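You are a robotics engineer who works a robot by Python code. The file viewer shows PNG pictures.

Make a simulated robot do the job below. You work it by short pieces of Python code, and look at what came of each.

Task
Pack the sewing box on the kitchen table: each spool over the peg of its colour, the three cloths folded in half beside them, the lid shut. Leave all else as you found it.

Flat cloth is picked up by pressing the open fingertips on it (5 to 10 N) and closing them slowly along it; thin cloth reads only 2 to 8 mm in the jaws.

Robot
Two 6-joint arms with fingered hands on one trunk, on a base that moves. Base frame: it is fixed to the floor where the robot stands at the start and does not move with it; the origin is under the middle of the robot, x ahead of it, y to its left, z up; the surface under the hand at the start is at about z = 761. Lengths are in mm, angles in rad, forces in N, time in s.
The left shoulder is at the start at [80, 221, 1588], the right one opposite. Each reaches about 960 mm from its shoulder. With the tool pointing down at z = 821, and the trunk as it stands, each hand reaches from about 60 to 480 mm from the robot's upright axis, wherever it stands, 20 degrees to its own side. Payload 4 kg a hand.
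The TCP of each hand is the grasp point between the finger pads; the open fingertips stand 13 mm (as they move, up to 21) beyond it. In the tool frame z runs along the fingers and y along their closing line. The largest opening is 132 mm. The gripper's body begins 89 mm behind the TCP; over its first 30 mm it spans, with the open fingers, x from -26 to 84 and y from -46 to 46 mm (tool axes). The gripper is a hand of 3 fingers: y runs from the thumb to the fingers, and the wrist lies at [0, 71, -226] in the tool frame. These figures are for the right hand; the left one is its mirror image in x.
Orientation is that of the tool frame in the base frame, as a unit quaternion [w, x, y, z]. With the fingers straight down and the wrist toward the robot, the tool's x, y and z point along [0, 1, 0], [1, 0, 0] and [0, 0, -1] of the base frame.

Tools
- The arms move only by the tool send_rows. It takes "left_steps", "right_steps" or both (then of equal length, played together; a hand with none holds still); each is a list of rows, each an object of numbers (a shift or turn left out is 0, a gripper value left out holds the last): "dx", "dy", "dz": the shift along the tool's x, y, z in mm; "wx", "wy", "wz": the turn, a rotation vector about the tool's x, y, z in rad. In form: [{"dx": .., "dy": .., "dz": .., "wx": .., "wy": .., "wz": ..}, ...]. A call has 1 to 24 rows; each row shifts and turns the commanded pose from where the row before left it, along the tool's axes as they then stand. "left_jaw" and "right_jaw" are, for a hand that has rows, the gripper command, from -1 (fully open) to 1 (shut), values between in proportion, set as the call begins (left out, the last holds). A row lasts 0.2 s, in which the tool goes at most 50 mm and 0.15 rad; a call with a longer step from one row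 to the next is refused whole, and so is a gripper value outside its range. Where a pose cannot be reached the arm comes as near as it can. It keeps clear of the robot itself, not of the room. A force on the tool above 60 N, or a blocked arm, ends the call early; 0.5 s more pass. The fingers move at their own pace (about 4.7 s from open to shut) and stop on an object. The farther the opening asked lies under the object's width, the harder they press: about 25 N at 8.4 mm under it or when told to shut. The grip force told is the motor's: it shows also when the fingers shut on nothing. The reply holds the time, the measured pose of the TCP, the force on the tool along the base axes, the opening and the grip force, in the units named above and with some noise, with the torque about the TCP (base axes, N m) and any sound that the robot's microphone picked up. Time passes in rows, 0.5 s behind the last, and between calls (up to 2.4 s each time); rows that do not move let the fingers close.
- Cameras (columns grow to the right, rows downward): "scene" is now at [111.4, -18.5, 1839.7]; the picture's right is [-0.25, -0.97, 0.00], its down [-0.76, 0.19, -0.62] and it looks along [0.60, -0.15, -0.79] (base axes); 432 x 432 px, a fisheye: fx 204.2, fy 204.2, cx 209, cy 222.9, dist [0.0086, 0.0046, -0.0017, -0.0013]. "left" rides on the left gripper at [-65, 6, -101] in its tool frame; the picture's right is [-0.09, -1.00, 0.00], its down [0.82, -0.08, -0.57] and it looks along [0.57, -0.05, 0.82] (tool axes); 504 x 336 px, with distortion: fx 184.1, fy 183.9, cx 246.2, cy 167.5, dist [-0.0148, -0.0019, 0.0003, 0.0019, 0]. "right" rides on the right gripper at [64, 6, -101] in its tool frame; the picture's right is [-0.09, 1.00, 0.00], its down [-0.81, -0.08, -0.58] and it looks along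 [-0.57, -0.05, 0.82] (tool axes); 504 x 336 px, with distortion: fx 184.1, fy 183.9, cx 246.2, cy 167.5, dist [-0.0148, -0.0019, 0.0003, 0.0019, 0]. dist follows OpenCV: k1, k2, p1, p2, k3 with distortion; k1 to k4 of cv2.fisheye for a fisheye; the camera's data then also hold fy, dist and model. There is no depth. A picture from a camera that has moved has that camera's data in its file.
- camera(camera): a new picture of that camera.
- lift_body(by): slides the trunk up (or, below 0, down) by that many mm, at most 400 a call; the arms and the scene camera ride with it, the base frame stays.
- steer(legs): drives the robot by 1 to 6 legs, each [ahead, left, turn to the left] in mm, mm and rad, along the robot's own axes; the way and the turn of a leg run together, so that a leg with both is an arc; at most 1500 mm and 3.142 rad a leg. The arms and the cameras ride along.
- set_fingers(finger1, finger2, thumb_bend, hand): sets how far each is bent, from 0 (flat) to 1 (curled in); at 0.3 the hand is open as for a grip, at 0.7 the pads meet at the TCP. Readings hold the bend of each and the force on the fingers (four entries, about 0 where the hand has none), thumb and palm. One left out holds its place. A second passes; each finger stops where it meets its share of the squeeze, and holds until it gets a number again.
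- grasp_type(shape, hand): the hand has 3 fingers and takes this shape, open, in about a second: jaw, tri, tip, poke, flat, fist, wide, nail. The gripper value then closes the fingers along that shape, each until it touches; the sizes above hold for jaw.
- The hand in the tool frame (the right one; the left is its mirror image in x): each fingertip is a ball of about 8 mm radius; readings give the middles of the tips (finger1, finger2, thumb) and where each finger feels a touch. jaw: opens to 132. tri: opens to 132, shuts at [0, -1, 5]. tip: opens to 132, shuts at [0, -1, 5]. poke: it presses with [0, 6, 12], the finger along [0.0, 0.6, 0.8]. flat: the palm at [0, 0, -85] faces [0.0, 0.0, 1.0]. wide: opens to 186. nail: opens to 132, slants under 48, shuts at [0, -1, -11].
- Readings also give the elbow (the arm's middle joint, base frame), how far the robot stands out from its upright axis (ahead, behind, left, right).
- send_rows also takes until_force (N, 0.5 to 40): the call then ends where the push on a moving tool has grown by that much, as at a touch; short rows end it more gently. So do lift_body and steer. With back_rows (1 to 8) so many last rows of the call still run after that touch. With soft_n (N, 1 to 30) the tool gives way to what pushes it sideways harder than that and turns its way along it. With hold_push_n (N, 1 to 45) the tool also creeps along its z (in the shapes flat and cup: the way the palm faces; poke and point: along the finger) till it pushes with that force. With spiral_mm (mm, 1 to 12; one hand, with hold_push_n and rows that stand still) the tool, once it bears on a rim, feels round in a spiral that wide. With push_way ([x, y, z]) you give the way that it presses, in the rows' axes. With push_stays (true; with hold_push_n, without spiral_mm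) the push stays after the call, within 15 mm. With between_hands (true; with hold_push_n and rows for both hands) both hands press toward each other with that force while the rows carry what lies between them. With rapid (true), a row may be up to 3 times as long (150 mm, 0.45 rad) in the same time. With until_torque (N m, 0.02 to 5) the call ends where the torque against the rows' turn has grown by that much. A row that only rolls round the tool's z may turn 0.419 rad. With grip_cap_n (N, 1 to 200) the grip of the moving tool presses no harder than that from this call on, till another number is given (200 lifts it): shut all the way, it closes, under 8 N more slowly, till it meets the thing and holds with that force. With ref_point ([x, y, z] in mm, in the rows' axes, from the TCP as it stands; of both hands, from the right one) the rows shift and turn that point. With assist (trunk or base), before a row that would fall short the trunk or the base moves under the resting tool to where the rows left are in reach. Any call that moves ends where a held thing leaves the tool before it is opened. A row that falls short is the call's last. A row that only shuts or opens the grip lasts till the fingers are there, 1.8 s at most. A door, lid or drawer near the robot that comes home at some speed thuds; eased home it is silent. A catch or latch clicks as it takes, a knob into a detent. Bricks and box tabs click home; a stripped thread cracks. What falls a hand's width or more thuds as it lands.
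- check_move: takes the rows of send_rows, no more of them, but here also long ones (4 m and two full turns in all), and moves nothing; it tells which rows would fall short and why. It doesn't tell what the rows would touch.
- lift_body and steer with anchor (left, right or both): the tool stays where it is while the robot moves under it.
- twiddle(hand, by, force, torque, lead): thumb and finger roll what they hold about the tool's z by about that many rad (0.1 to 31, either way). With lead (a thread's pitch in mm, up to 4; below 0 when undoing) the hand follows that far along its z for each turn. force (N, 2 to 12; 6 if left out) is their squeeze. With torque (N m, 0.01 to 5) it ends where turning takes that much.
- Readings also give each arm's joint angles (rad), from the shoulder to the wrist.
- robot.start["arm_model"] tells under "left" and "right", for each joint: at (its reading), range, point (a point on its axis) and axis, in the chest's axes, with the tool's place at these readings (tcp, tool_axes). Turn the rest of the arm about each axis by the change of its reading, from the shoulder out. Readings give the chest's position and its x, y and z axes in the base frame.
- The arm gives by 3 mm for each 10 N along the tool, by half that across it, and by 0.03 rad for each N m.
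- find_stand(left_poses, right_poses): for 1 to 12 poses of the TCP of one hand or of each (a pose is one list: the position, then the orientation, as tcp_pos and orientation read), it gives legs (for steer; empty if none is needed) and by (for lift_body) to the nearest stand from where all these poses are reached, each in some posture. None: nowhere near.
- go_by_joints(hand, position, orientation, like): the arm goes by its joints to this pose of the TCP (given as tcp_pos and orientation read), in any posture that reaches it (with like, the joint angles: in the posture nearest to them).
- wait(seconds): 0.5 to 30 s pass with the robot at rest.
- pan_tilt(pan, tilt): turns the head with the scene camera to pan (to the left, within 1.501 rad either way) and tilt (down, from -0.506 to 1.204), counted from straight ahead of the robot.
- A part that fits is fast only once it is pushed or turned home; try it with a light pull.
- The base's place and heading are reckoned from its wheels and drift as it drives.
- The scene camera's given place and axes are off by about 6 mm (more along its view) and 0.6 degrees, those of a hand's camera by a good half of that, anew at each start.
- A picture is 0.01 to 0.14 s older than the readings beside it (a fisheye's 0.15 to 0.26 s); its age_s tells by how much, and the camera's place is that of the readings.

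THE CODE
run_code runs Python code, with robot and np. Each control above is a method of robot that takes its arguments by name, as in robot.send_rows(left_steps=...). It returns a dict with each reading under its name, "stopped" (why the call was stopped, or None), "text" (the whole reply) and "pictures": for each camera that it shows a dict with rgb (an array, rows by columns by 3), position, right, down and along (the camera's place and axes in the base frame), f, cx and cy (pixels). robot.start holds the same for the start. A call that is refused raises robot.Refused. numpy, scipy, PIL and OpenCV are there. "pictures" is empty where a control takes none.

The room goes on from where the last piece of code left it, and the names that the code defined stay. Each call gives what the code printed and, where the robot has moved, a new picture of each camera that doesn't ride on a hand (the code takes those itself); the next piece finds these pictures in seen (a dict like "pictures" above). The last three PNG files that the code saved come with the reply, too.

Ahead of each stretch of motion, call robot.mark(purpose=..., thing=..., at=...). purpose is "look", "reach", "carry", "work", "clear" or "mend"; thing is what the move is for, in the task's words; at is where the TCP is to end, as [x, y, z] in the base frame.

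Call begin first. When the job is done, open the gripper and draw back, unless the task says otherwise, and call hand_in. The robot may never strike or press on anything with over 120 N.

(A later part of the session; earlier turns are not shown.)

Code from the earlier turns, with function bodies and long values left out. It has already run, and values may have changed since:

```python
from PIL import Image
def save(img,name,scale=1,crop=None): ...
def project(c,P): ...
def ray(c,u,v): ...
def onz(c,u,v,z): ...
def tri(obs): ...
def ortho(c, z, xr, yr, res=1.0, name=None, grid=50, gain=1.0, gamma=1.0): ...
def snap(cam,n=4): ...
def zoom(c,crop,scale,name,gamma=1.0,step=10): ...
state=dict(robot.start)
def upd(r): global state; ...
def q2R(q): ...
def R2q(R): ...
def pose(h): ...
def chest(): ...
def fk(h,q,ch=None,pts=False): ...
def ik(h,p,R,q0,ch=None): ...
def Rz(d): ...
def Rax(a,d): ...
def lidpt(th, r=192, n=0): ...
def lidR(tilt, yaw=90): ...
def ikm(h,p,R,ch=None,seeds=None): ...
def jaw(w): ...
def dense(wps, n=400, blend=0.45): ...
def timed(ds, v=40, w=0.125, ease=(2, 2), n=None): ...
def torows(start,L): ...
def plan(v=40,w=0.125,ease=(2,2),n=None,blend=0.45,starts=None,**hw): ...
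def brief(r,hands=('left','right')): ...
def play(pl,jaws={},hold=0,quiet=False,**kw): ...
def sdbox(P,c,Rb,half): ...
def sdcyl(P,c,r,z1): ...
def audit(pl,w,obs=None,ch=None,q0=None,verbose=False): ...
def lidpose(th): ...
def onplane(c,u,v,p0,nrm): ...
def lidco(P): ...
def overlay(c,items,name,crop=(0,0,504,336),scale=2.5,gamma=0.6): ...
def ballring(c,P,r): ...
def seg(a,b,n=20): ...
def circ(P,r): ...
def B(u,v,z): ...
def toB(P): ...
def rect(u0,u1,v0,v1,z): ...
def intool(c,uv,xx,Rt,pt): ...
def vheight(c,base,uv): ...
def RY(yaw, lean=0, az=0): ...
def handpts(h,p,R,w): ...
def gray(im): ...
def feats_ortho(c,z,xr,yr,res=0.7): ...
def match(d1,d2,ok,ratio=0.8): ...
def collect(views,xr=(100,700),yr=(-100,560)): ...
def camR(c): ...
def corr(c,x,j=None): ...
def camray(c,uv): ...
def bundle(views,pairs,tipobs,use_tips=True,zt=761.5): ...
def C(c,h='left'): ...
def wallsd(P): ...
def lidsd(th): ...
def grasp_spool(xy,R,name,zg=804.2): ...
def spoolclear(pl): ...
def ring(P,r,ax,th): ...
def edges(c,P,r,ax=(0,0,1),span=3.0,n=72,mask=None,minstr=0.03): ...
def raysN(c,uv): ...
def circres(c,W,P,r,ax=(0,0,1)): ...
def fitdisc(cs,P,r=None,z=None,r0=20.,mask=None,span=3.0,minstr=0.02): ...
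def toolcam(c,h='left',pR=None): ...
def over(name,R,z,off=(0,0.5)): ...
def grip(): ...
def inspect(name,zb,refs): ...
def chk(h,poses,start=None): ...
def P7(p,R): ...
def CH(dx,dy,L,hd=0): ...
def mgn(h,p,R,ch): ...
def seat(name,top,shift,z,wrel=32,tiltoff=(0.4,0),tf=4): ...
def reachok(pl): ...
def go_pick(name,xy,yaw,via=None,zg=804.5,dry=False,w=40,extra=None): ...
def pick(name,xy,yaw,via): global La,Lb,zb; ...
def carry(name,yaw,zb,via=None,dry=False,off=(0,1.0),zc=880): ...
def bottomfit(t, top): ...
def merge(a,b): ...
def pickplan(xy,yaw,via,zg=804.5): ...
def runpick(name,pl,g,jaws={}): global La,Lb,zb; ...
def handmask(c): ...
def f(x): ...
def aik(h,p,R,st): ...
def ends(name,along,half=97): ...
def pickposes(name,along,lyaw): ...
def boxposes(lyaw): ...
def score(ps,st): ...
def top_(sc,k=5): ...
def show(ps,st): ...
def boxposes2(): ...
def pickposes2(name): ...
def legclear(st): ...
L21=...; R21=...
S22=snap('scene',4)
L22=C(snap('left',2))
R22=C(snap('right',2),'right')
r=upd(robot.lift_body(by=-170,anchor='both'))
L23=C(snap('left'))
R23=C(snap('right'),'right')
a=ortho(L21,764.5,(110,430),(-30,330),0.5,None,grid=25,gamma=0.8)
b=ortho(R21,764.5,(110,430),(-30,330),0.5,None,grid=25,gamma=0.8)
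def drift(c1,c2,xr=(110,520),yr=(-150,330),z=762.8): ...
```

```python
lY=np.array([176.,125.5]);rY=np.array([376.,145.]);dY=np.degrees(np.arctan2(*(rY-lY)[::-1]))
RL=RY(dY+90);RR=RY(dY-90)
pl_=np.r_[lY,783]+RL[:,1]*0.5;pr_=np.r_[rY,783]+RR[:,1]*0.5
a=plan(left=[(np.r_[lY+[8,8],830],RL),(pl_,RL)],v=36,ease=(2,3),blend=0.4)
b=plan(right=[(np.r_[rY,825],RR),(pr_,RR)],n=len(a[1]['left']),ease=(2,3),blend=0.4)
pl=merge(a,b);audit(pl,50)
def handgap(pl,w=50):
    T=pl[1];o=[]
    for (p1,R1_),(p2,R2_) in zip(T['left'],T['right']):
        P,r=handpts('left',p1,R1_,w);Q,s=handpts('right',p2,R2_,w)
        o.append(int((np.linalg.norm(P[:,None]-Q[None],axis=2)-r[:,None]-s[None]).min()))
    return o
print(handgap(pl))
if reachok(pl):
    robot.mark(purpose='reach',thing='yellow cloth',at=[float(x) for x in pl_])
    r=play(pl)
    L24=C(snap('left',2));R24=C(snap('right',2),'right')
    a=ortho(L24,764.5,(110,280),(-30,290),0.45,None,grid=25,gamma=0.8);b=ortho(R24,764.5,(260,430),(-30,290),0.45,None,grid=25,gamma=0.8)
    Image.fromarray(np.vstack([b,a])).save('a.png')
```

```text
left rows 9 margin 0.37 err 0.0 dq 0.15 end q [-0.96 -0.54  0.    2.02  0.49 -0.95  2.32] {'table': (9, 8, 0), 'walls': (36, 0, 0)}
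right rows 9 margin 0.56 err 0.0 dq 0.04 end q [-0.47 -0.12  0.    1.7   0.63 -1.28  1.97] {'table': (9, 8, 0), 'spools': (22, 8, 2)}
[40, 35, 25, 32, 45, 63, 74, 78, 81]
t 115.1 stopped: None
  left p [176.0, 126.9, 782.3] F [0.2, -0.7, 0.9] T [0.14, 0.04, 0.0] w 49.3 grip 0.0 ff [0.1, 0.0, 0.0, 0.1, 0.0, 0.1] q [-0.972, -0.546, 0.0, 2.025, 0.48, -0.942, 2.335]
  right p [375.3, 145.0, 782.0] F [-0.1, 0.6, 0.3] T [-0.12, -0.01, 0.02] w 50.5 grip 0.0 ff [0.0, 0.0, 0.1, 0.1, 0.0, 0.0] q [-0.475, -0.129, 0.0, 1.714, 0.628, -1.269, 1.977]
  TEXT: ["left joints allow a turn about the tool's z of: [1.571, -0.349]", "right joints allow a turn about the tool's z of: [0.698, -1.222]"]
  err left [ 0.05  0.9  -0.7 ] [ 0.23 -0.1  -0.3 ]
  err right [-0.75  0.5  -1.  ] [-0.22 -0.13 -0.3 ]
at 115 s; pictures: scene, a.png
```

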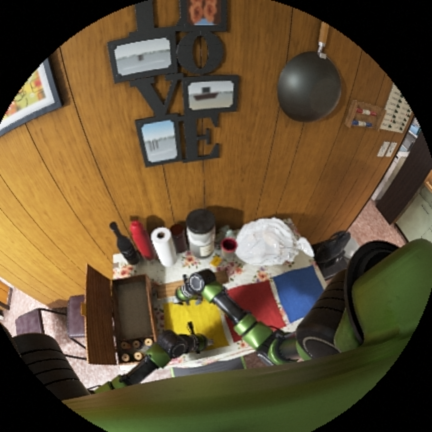

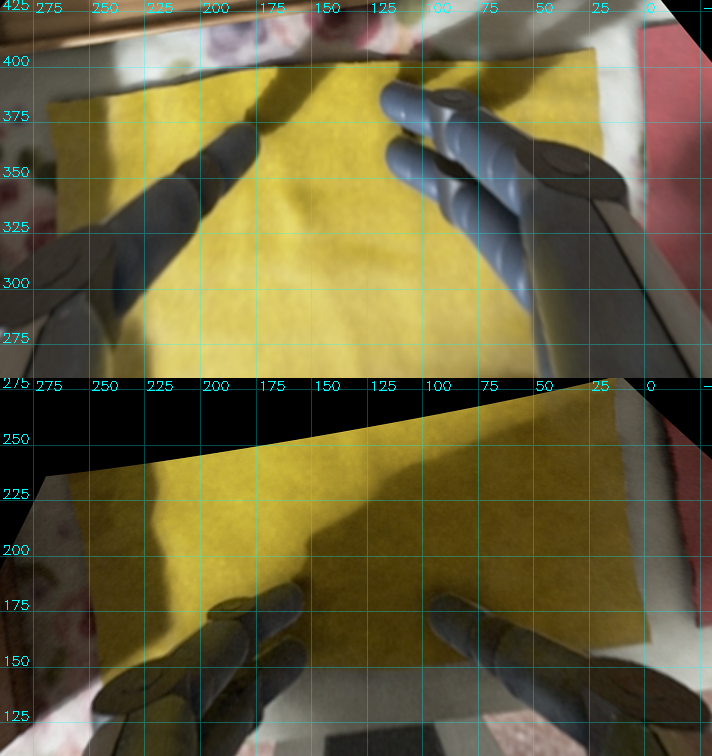

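```python
robot.mark(purpose='work',thing='yellow cloth',at=[176.,125.5,776.])
Z=dict(dx=0.)
r=upd(robot.send_rows(left_steps=[dict(dy=-1.5,dz=2.)]+[Z]*4,right_steps=[dict(dy=0.5,dz=2.)]+[Z]*4,hold_push_n=7,grip_cap_n=200));brief(r)
print(state['left_fingertips'],state['right_fingertips'])
```

```text
t 116.8 stopped: None
  left p [176.5, 124.7, 775.2] F [0.7, 1.1, 9.8] T [0.25, 0.02, -0.02] w 49.9 grip 0.2 ff [0.1, 0.0, 0.1, 0.0, 0.4, 0.1] q [-0.979, -0.534, 0.0, 1.997, 0.478, -0.925, 2.334]
  right p [375.5, 144.4, 776.3] F [-2.2, -0.4, 7.9] T [-0.08, -0.08, -0.01] w 49.0 grip 0.0 ff [0.0, 0.0, 0.0, 0.0, 0.0, 0.1] q [-0.473, -0.127, 0.0, 1.695, 0.632, -1.253, 1.965]
  TEXT: ["left joints allow a turn about the tool's z of: [1.571, -0.349]", "right joints allow a turn about the tool's z of: [0.698, -1.222]"]
[[-11.9, 33.1, 5.6], [12.1, 33.5, 4.7], [0.0, -33.6, 3.1]] [[12.1, 33.4, 4.8], [-12.0, 32.7, 5.0], [-0.6, -33.3, 4.2]]
at 117 s; pictures: scene
```

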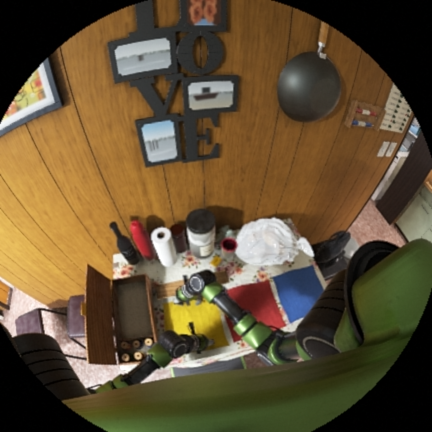

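```python
r=upd(robot.send_rows(left_steps=[Z]*10,right_steps=[Z]*10,left_jaw=1.0,right_jaw=1.0,hold_push_n=7));brief(r)
print(state['left_fingertips'],state['right_fingertips'])
L25=C(snap('left',2));R25=C(snap('right',2),'right');S25=snap('scene',4)
zoom(L25,(0,0,504,336),2.6,'a.png',0.7,20);zoom(R25,(0,0,504,336),2.6,'b.png',0.8,20)
ortho(S25,764.5,(80,480),(-100,380),0.6,'c.png')
```

```text
t 121.5 stopped: None
  left p [176.2, 124.6, 774.0] F [0.5, 0.6, 6.9] T [0.13, -0.07, 0.01] w 8.1 grip 24.4 ff [0.0, 0.0, 0.1, 0.0, 0.1, 0.0] q [-0.979, -0.536, 0.0, 1.993, 0.482, -0.92, 2.332]
  right p [374.9, 144.3, 775.2] F [-1.8, 0.7, 7.6] T [-0.12, 0.08, 0.02] w 4.7 grip 25.3 ff [0.0, 0.1, 0.0, 0.0, 0.1, 0.1] q [-0.471, -0.129, 0.0, 1.691, 0.637, -1.25, 1.96]
  TEXT: ["left joints allow a turn about the tool's z of: [1.571, -0.349]", "right joints allow a turn about the tool's z of: [0.698, -1.222]"]
[[-12.7, 17.7, 3.9], [12.4, 19.7, 2.6], [0.0, 9.2, -2.8]] [[12.2, -2.8, 2.4], [-12.5, -3.6, 2.8], [0.6, -12.5, -0.2]]
at 122 s; pictures: scene, a.png, b.png, c.png
```

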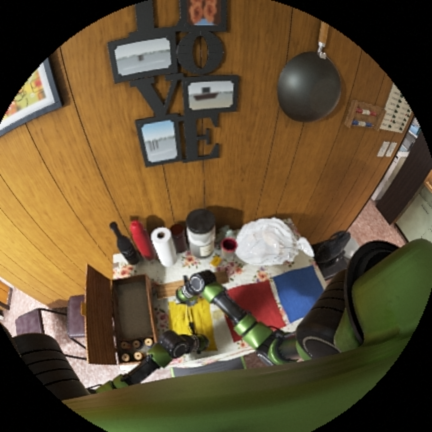

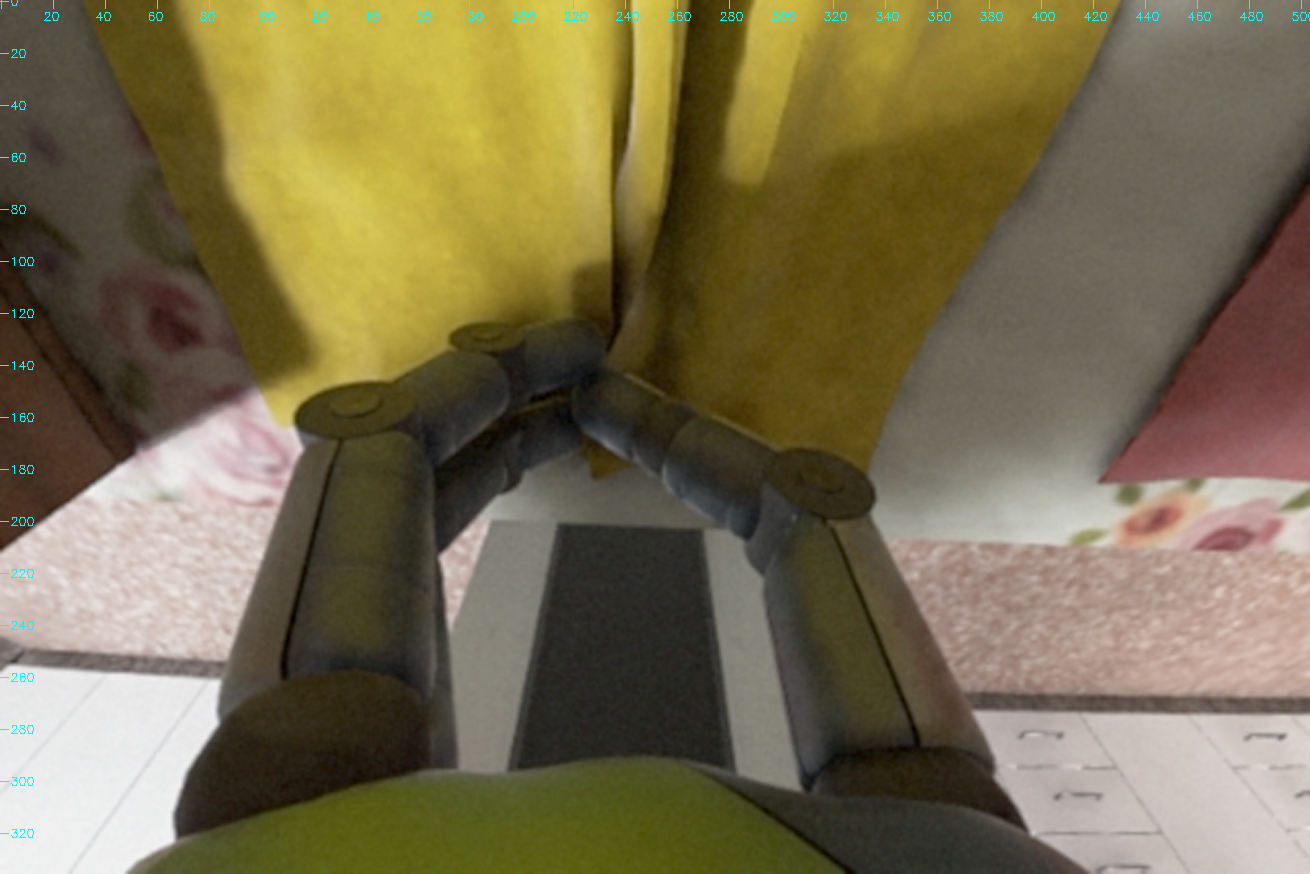

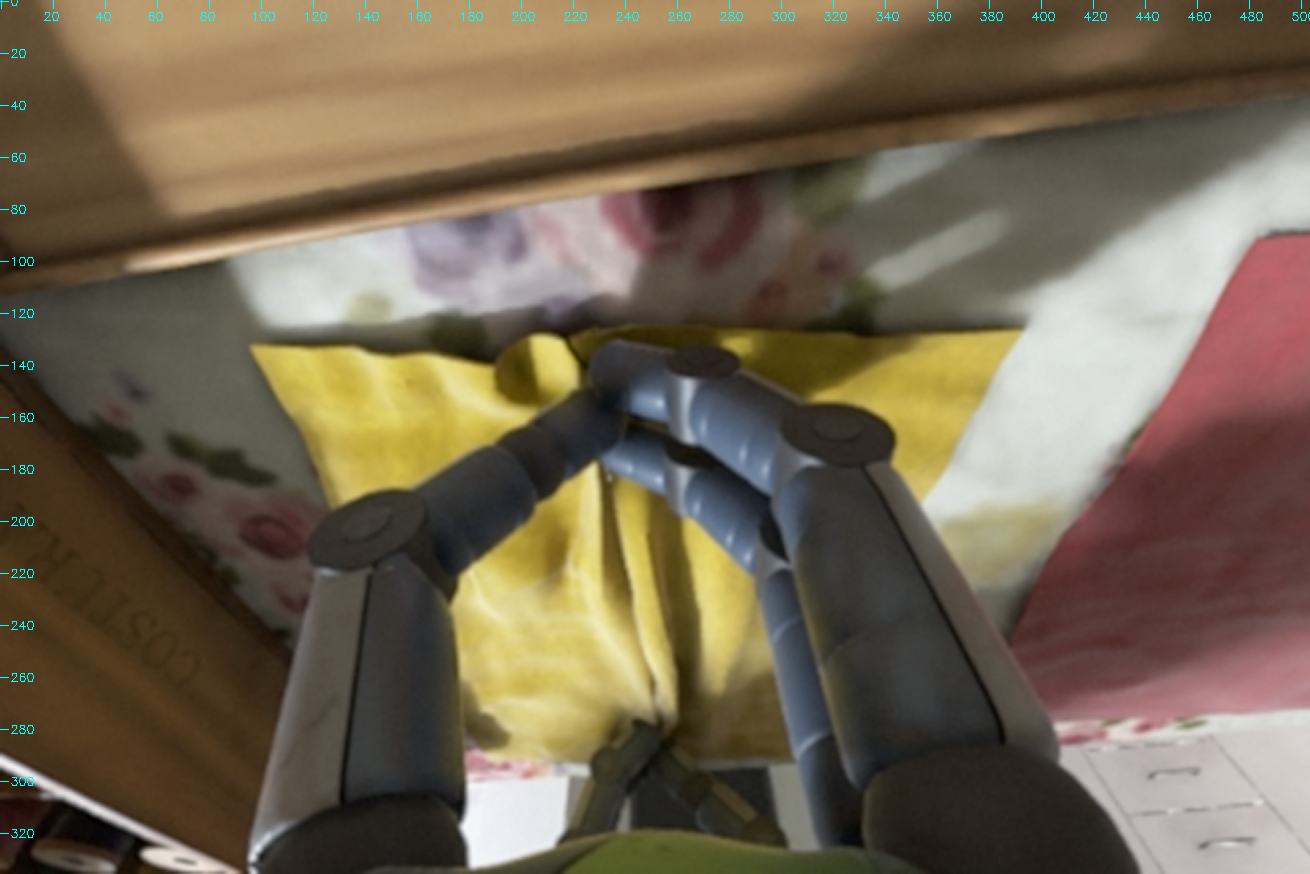

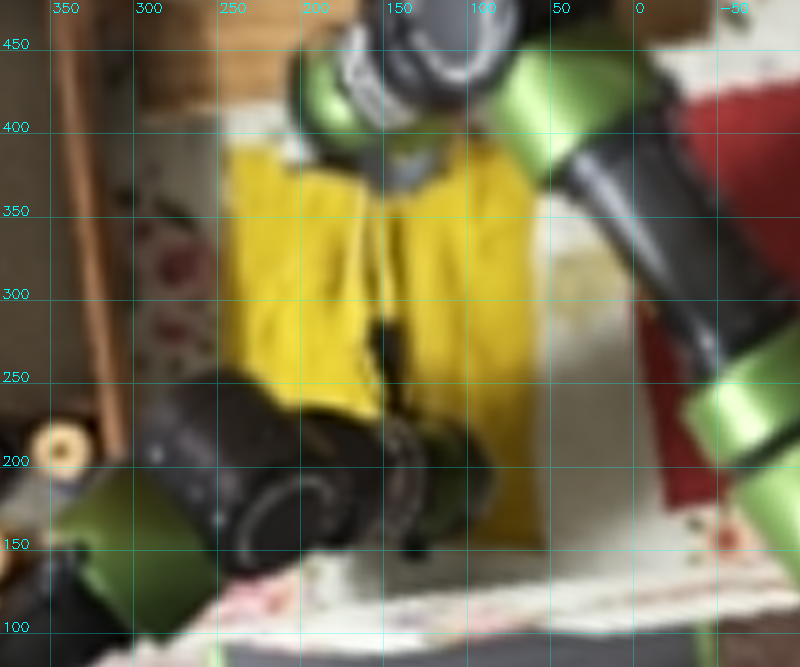

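```python
a=ortho(L25,764.5,(110,280),(-30,290),0.45,None,grid=25,gamma=0.8);b=ortho(R25,764.5,(260,430),(-30,290),0.45,None,grid=25,gamma=0.8)
Image.fromarray(np.vstack([b,a])).save('c.png')
def pinchpt(h):
    p,R=pose(h);t=np.array(state[h+'_fingertips']);return p+R@((t[0]+t[1])/4+t[2]/2)
pL,RLn=pose('left');pRt,RRn=pose('right');print(pinchpt('left'),pinchpt('right'))
robot.mark(purpose='work',thing='yellow cloth',at=[float(x) for x in pL+[12,10,110]])
pl=plan(left=[(pL+[0,0,40],RL),(pL+[12,10,112],RL)],right=[(pRt+[0,0,39],RR),(pRt+[12,10,111],RR)],v=18,ease=(3,2))
audit(pl,5)
if reachok(pl):
    r=play(pl);print(state['left_fingertips'],state['right_fingertips'])
    L26=C(snap('left',2));R26=C(snap('right',2),'right');S26=snap('scene',4)
    zoom(L26,(0,0,504,336),2.6,'a.png',0.7,20);zoom(R26,(0,0,504,336),2.6,'b.png',0.8,20)
```

```text
[174.99 138.5  773.86] [374.41 152.14 774.  ]
left rows 9 margin 0.24 err 0.0 dq 0.05 end q [-0.87 -0.55  0.    2.33  0.47 -1.25  2.39] {'table': (4, 0, 0)}
right rows 9 margin 0.49 err 0.0 dq 0.05 end q [-0.47 -0.06  0.    1.95  0.6  -1.52  2.15] {'table': (5, 0, 5), 'spools': (24, 1, 1)}
t 123.8 stopped: stopped in row 9 (right hand): the held thing left the tool; the commanded pose is now the measured one
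  left p [188.2, 135.6, 880.5] F [-0.4, -0.2, 0.1] T [0.03, -0.07, 0.01] w 5.9 grip 24.5 ff [0.0, 0.1, 0.0, 0.1, 0.1, 0.1] q [-0.874, -0.559, 0.0, 2.316, 0.471, -1.229, 2.391]
  right p [387.1, 153.7, 880.3] F [-0.6, -0.1, -1.0] T [0.02, -0.09, -0.03] w 0.0 grip 0.0 ff [0.0, 0.0, 0.1, 0.0, 0.0, 0.0] q [-0.475, -0.077, 0.0, 1.95, 0.602, -1.508, 2.138]
  TEXT: ["left joints allow a turn about the tool's z of: [1.047, -0.349]", "right joints allow a turn about the tool's z of: [0.698, -0.698]", 'stopped in row 9 (right hand): the held thing left the tool; the commanded pose is now the measured one']
  err left [ 0.   1.  -5.5] [-0.36  0.33  0.28]
  err right [ 0.2 -0.6 -5.9] [-0.11 -0.01  0.28]
[[-12.5, 16.4, 3.6], [12.0, 18.8, 3.0], [0.0, 9.2, -2.8]] [[11.2, 2.3, 4.4], [-11.8, 3.2, 4.4], [-0.8, -12.3, 4.3]]
at 124 s; pictures: scene, c.png, a.png, b.png
```

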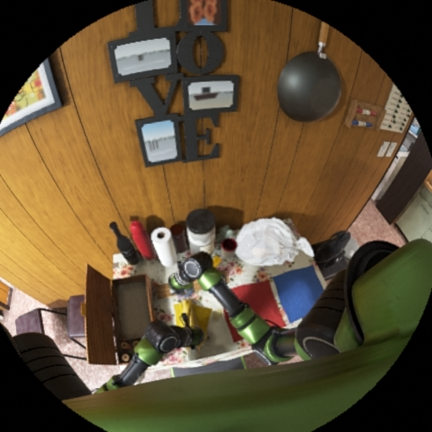

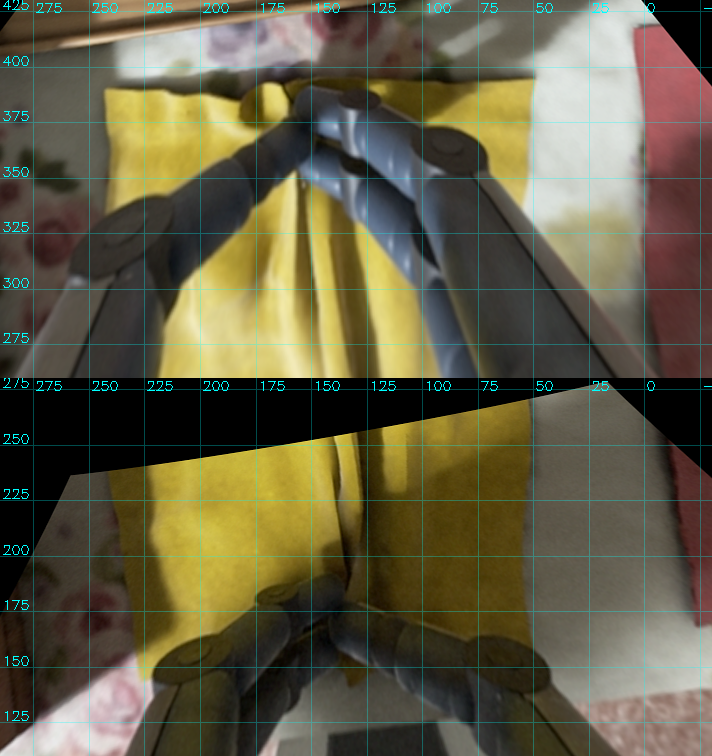

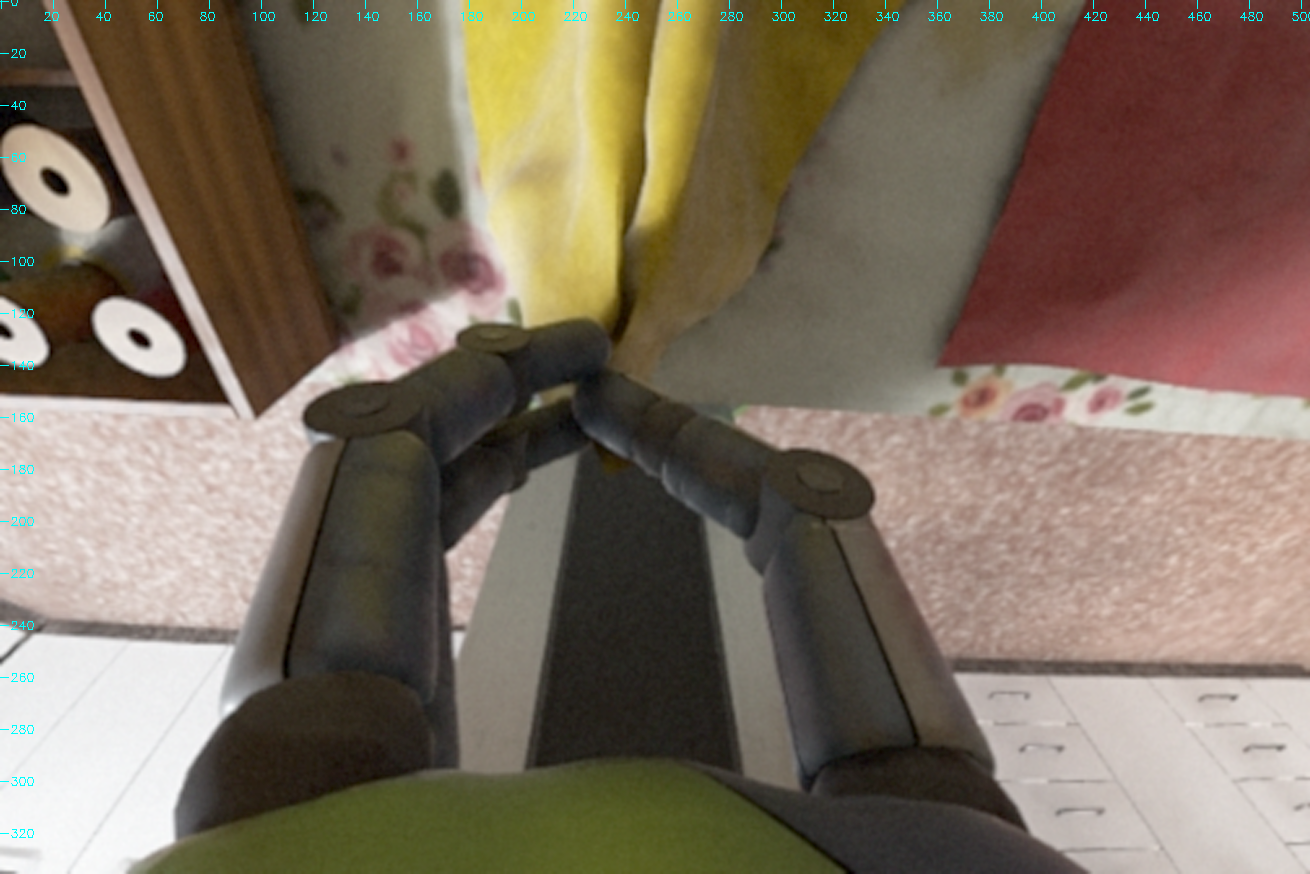

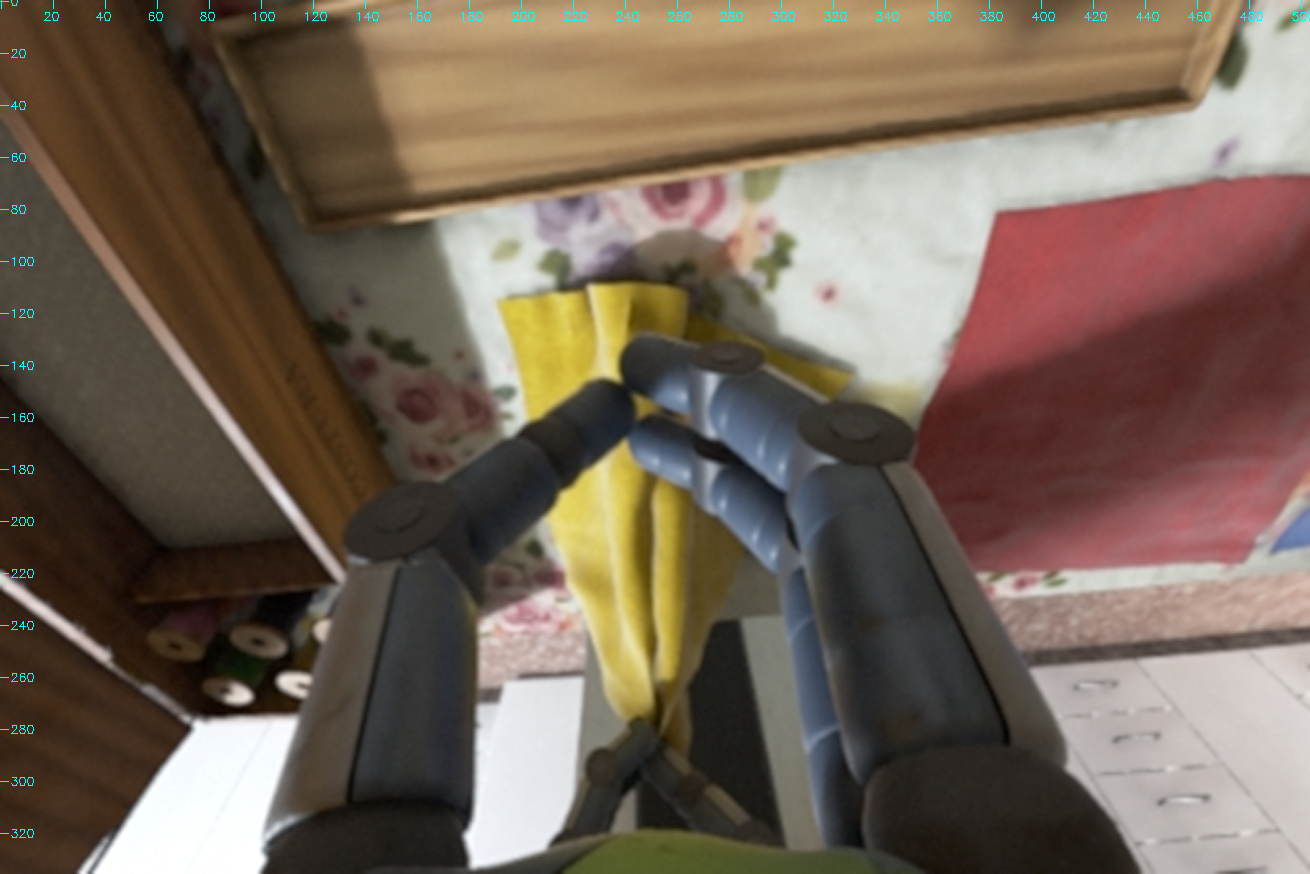

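```python
a=ortho(R26,764.5,(200,450),(-20,300),0.45,None,grid=25,gamma=0.9);b=ortho(S26,764.5,(100,450),(-20,300),0.45,None,grid=25)
Image.fromarray(np.vstack([a,b])).save('a.png')
zoom(R25,(170,110,310,220),9,'b.png',0.8)
zoom(L25,(170,80,310,200),9,'c.png',0.55)
print(r['text'])
```

```text
t: 123.8
left_tcp_pos: [188.2, 135.6, 880.5]
left_orientation: [-0.003, -0.051, 0.999, -0.003]
left_force: [-0.4, -0.2, 0.1]
left_torque: [0.03, -0.07, 0.01]
left_width: 5.9
left_finger_force: 24.5
left_shape: jaw
left_bend: [0.65, 0.64, 0.71]
left_finger forces: [0.0, 0.1, 0.0, 0.1, 0.1, 0.1]
left_fingertips: [[-12.5, 16.4, 3.6], [12.0, 18.8, 3.0], [0.0, 9.2, -2.8]]
left_joint angles: [-0.874, -0.559, 0.0, 2.316, 0.471, -1.229, 2.391]
left_elbow: [-68.0, 442.0, 1080.0]
right_tcp_pos: [387.1, 153.7, 880.3]
right_orientation: [0.001, 0.999, 0.051, 0.0]
right_force: [-0.6, -0.1, -1.0]
right_torque: [0.02, -0.09, -0.03]
right_width: 0.0
right_finger_force: 0.0
right_shape: jaw
right_bend: [0.72, 0.72, 0.68]
right_finger forces: [0.0, 0.0, 0.1, 0.0, 0.0, 0.0]
right_fingertips: [[11.2, 2.3, 4.4], [-11.8, 3.2, 4.4], [-0.8, -12.3, 4.3]]
right_joint angles: [-0.475, -0.077, 0.0, 1.95, 0.602, -1.508, 2.138]
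right_elbow: [113.0, -106.0, 1041.0]
left joints allow a turn about the tool's z of: [1.047, -0.349]
right joints allow a turn about the tool's z of: [0.698, -0.698]
trunk travel left (down, up): [-671.0, 169.0]
robot x, y, heading: [1.8, 98.4, 0.121]
stands out: [480.0, 290.0, 430.0, 320.0]
chest position: [1.4, 99.4, 1418.1]
chest axes: [[0.9928, 0.1195, -0.0009], [-0.1195, 0.9928, -0.0004], [0.0008, 0.0005, 1.0]]
head pan, tilt: [-0.25, 0.901]
stopped in row 9 (right hand): the held thing left the tool; the commanded pose is now the measured one
at 124 s; pictures: a.png, b.png, c.png
```

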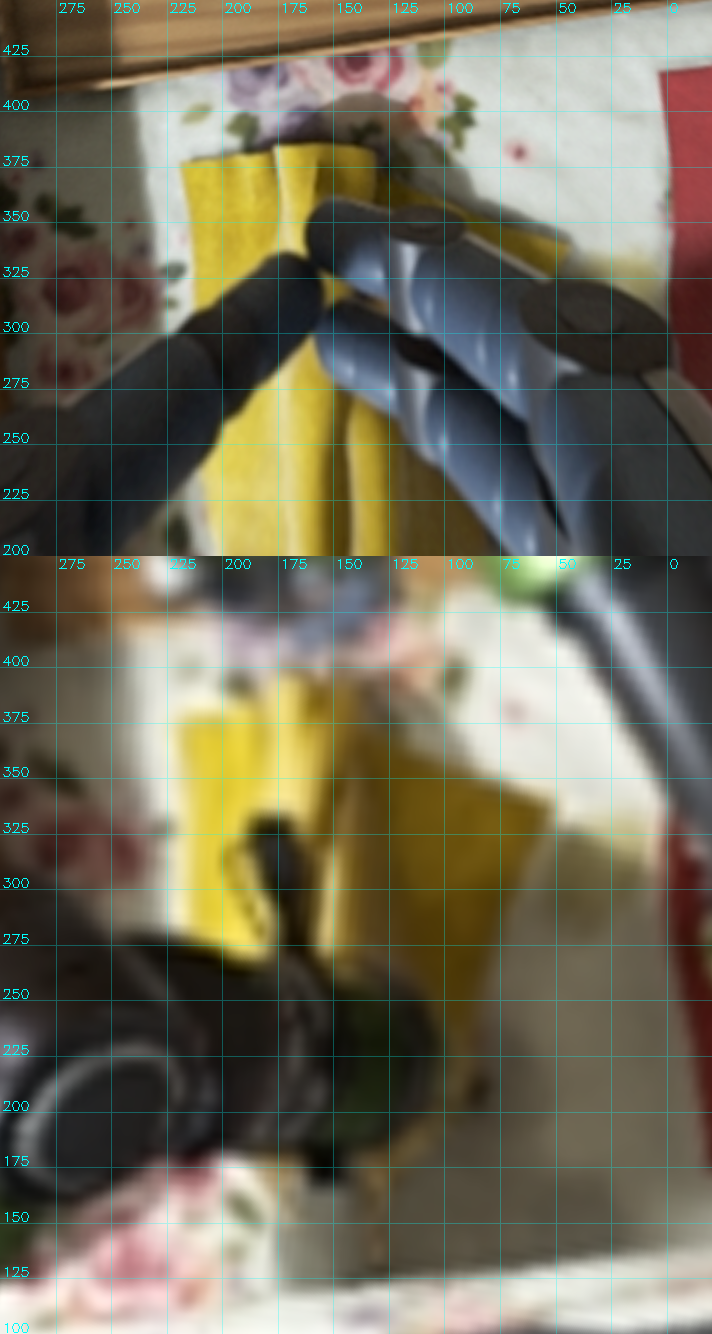

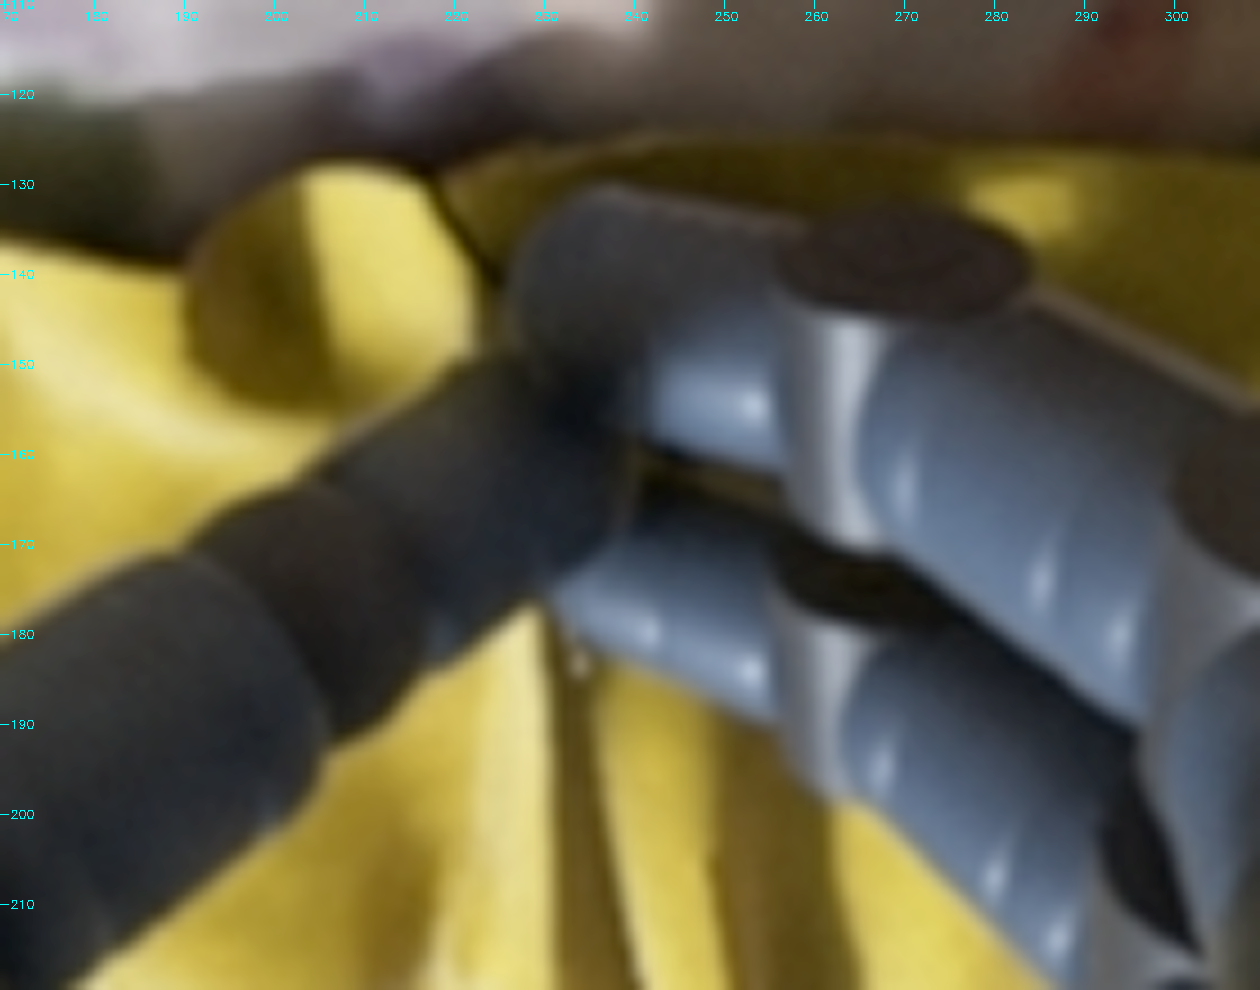

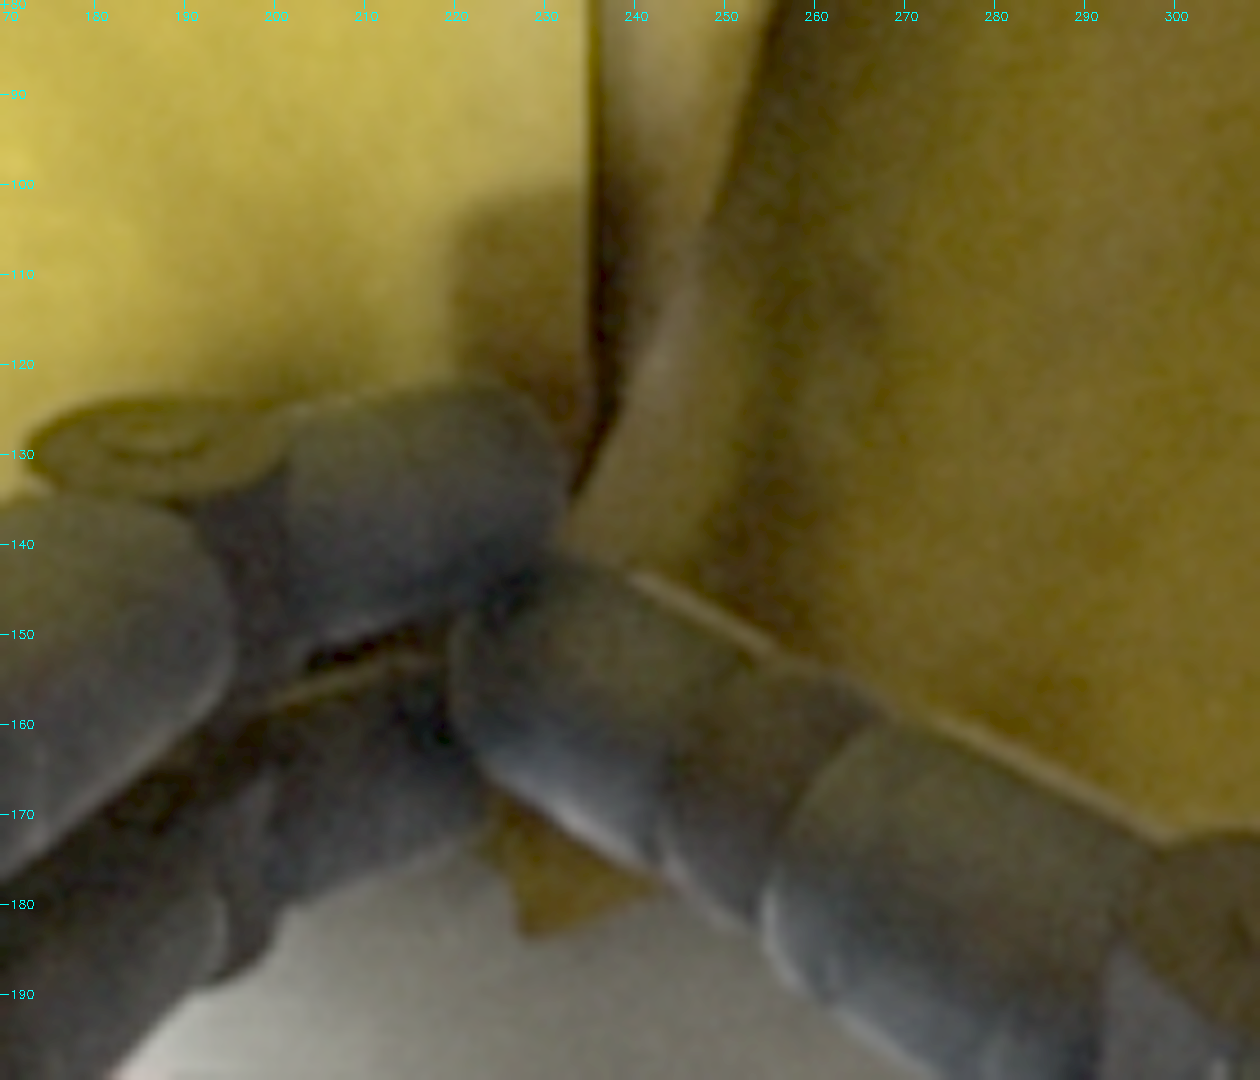

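```python
pL,RLn=pose('left');pRt,RRn=pose('right')
Rd=RY(-85,6,95)
d0=np.array([358,197,783.])
robot.mark(purpose='mend',thing='yellow cloth',at=[362.,250.,777.])
b=plan(right=[(np.r_[d0[:2],815],Rd),(d0,Rd)],v=28,ease=(2,3),blend=0.4)
a=plan(left=[(pL+[2,0,-50],RLn)],n=len(b[1]['right']))
pl=merge(a,b);audit(pl,3);print(handgap(pl,5))
audit(plan(right=[(np.array([362,250,777.]),Rd)],v=20,starts={'right':(d0,Rd)}),3)
if reachok(pl):
    r=play(pl)
    R27=C(snap('right',2),'right')
    zoom(R27,(0,0,504,336),2.6,'b.png',0.8,20)
    ortho(R27,764.5,(230,430),(-20,320),0.35,'a.png',grid=25,gamma=0.9)
```

```text
left rows 7 margin 0.26 err 0.0 dq 0.03 end q [-0.85 -0.55  0.    2.16  0.51 -1.11  2.3 ] {'table': (56, 6, 5)}
right rows 7 margin 0.53 err 0.0 dq 0.09 end q [-0.57 -0.11  0.    1.67  0.71 -1.15  2.01] {'table': (8, 6, 0), 'spools': (34, 3, 0)}
[76, 70, 61, 55, 50, 48, 48]
right rows 5 margin 0.87 err 0.0 dq 0.37 end q [-0.67 -0.    0.    1.54  0.68 -1.06  2.08] {'table': (2, 4, 0), 'spools': (25, 4, 3), 'walls': (14, 4, 13)}
t 126.2 stopped: None
  left p [190.3, 135.4, 830.5] F [0.1, -0.5, 0.9] T [0.09, 0.01, 0.01] w 5.9 grip 25.0 ff [0.0, 0.0, 0.0, 0.0, 0.2, 0.1] q [-0.867, -0.555, 0.0, 2.168, 0.503, -1.107, 2.311]
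  right p [358.0, 197.4, 782.9] F [-0.1, 0.8, 0.6] T [-0.14, -0.02, 0.0] w 0.0 grip 2.6 ff [0.0, 0.1, 0.0, 0.1, 0.1, 0.1] q [-0.569, -0.115, 0.0, 1.677, 0.714, -1.141, 2.005]
  TEXT: ["left joints allow a turn about the tool's z of: [1.222, -0.349]", "right joints allow a turn about the tool's z of: [0.698, -1.396]"]
  err left [ 0.1 -0.2  0. ] [-0.01  0.11 -0.  ]
  err right [ 0.   0.4 -0.1] [ 0.2  -0.03  0.05]
at 126 s; pictures: scene, b.png, a.png
```

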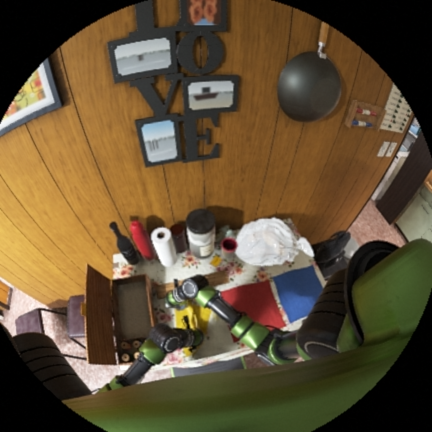

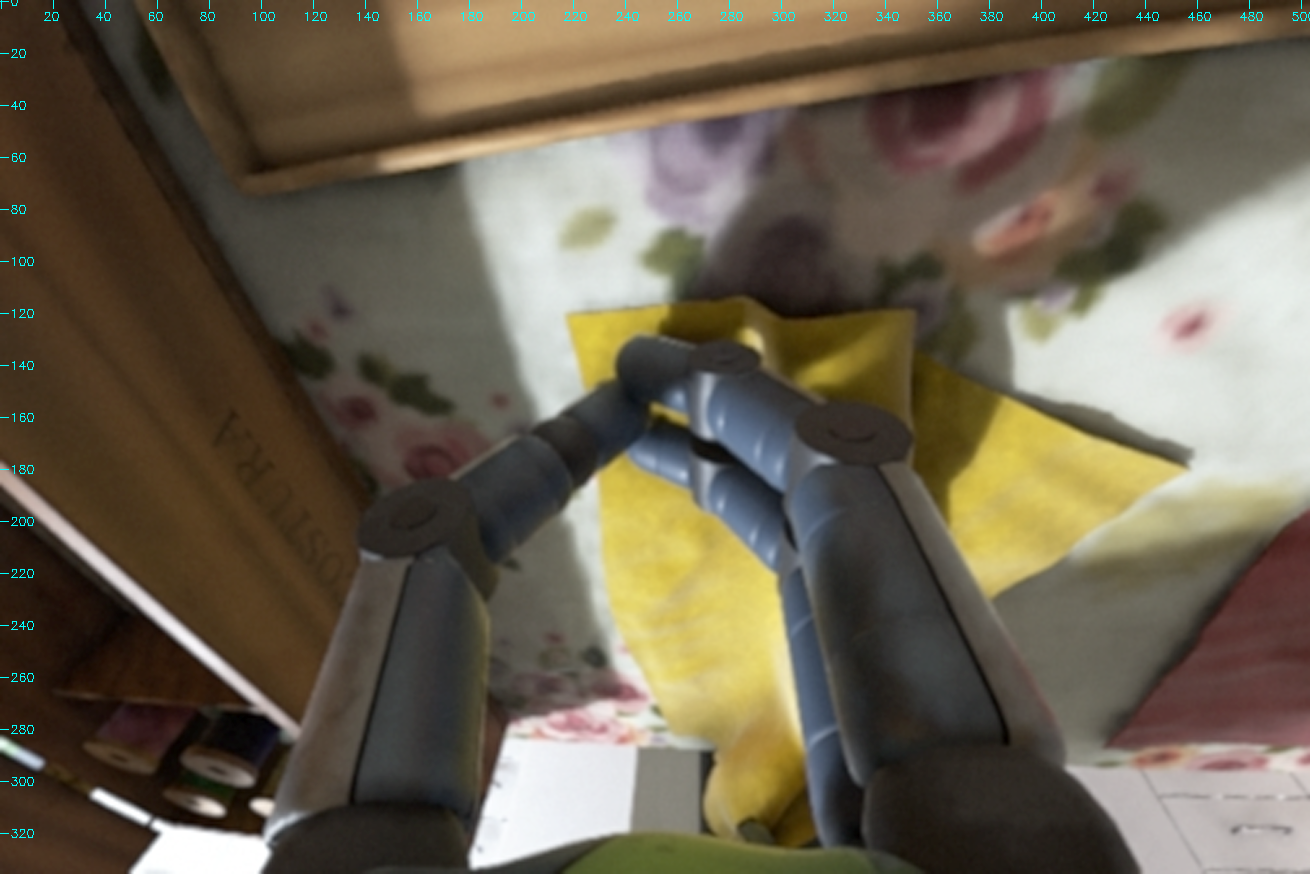

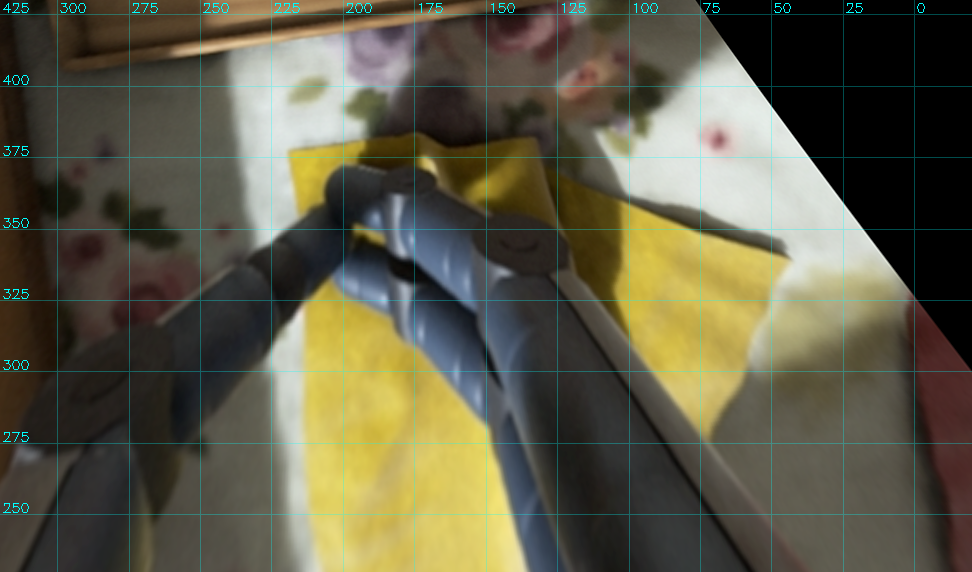

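```python
p,R=pose('right')
L=[(p+[0,0,-5],R),(p+[0,0,-5],R),(p+[0,0,-5],R)]+[(p+np.array([7,56,0])*t+[0,0,-5],R) for t in (0.08,0.22,0.38,0.54,0.70,0.86,1.0)]
r=play(({'right':(p,R)},{'right':L}),hold_push_n=4)
R28=C(snap('right',2),'right');S28=snap('scene',4)
zoom(R28,(0,0,504,336),2.6,'b.png',0.8,20)
a=ortho(R28,764.5,(230,430),(-20,320),0.4,None,grid=25,gamma=0.9);b=ortho(S28,764.5,(130,430),(-20,320),0.4,None,grid=25)
Image.fromarray(np.vstack([a,b])).save('a.png')
```

```text
t 128.8 stopped: None
  right p [364.9, 253.6, 774.0] F [-0.5, -1.1, 1.2] T [0.01, -0.09, -0.02] w 0.0 grip 24.6 ff [0.0, 0.0, 0.0, 0.0, 0.1, 0.0] q [-0.672, 0.002, 0.0, 1.527, 0.686, -1.051, 2.072]
  TEXT: ["right joints allow a turn about the tool's z of: [0.524, -1.745]"]
  err right [-0.1  0.2 -3.9] [0. 0. 0.]
at 129 s; pictures: scene, b.png, a.png
```

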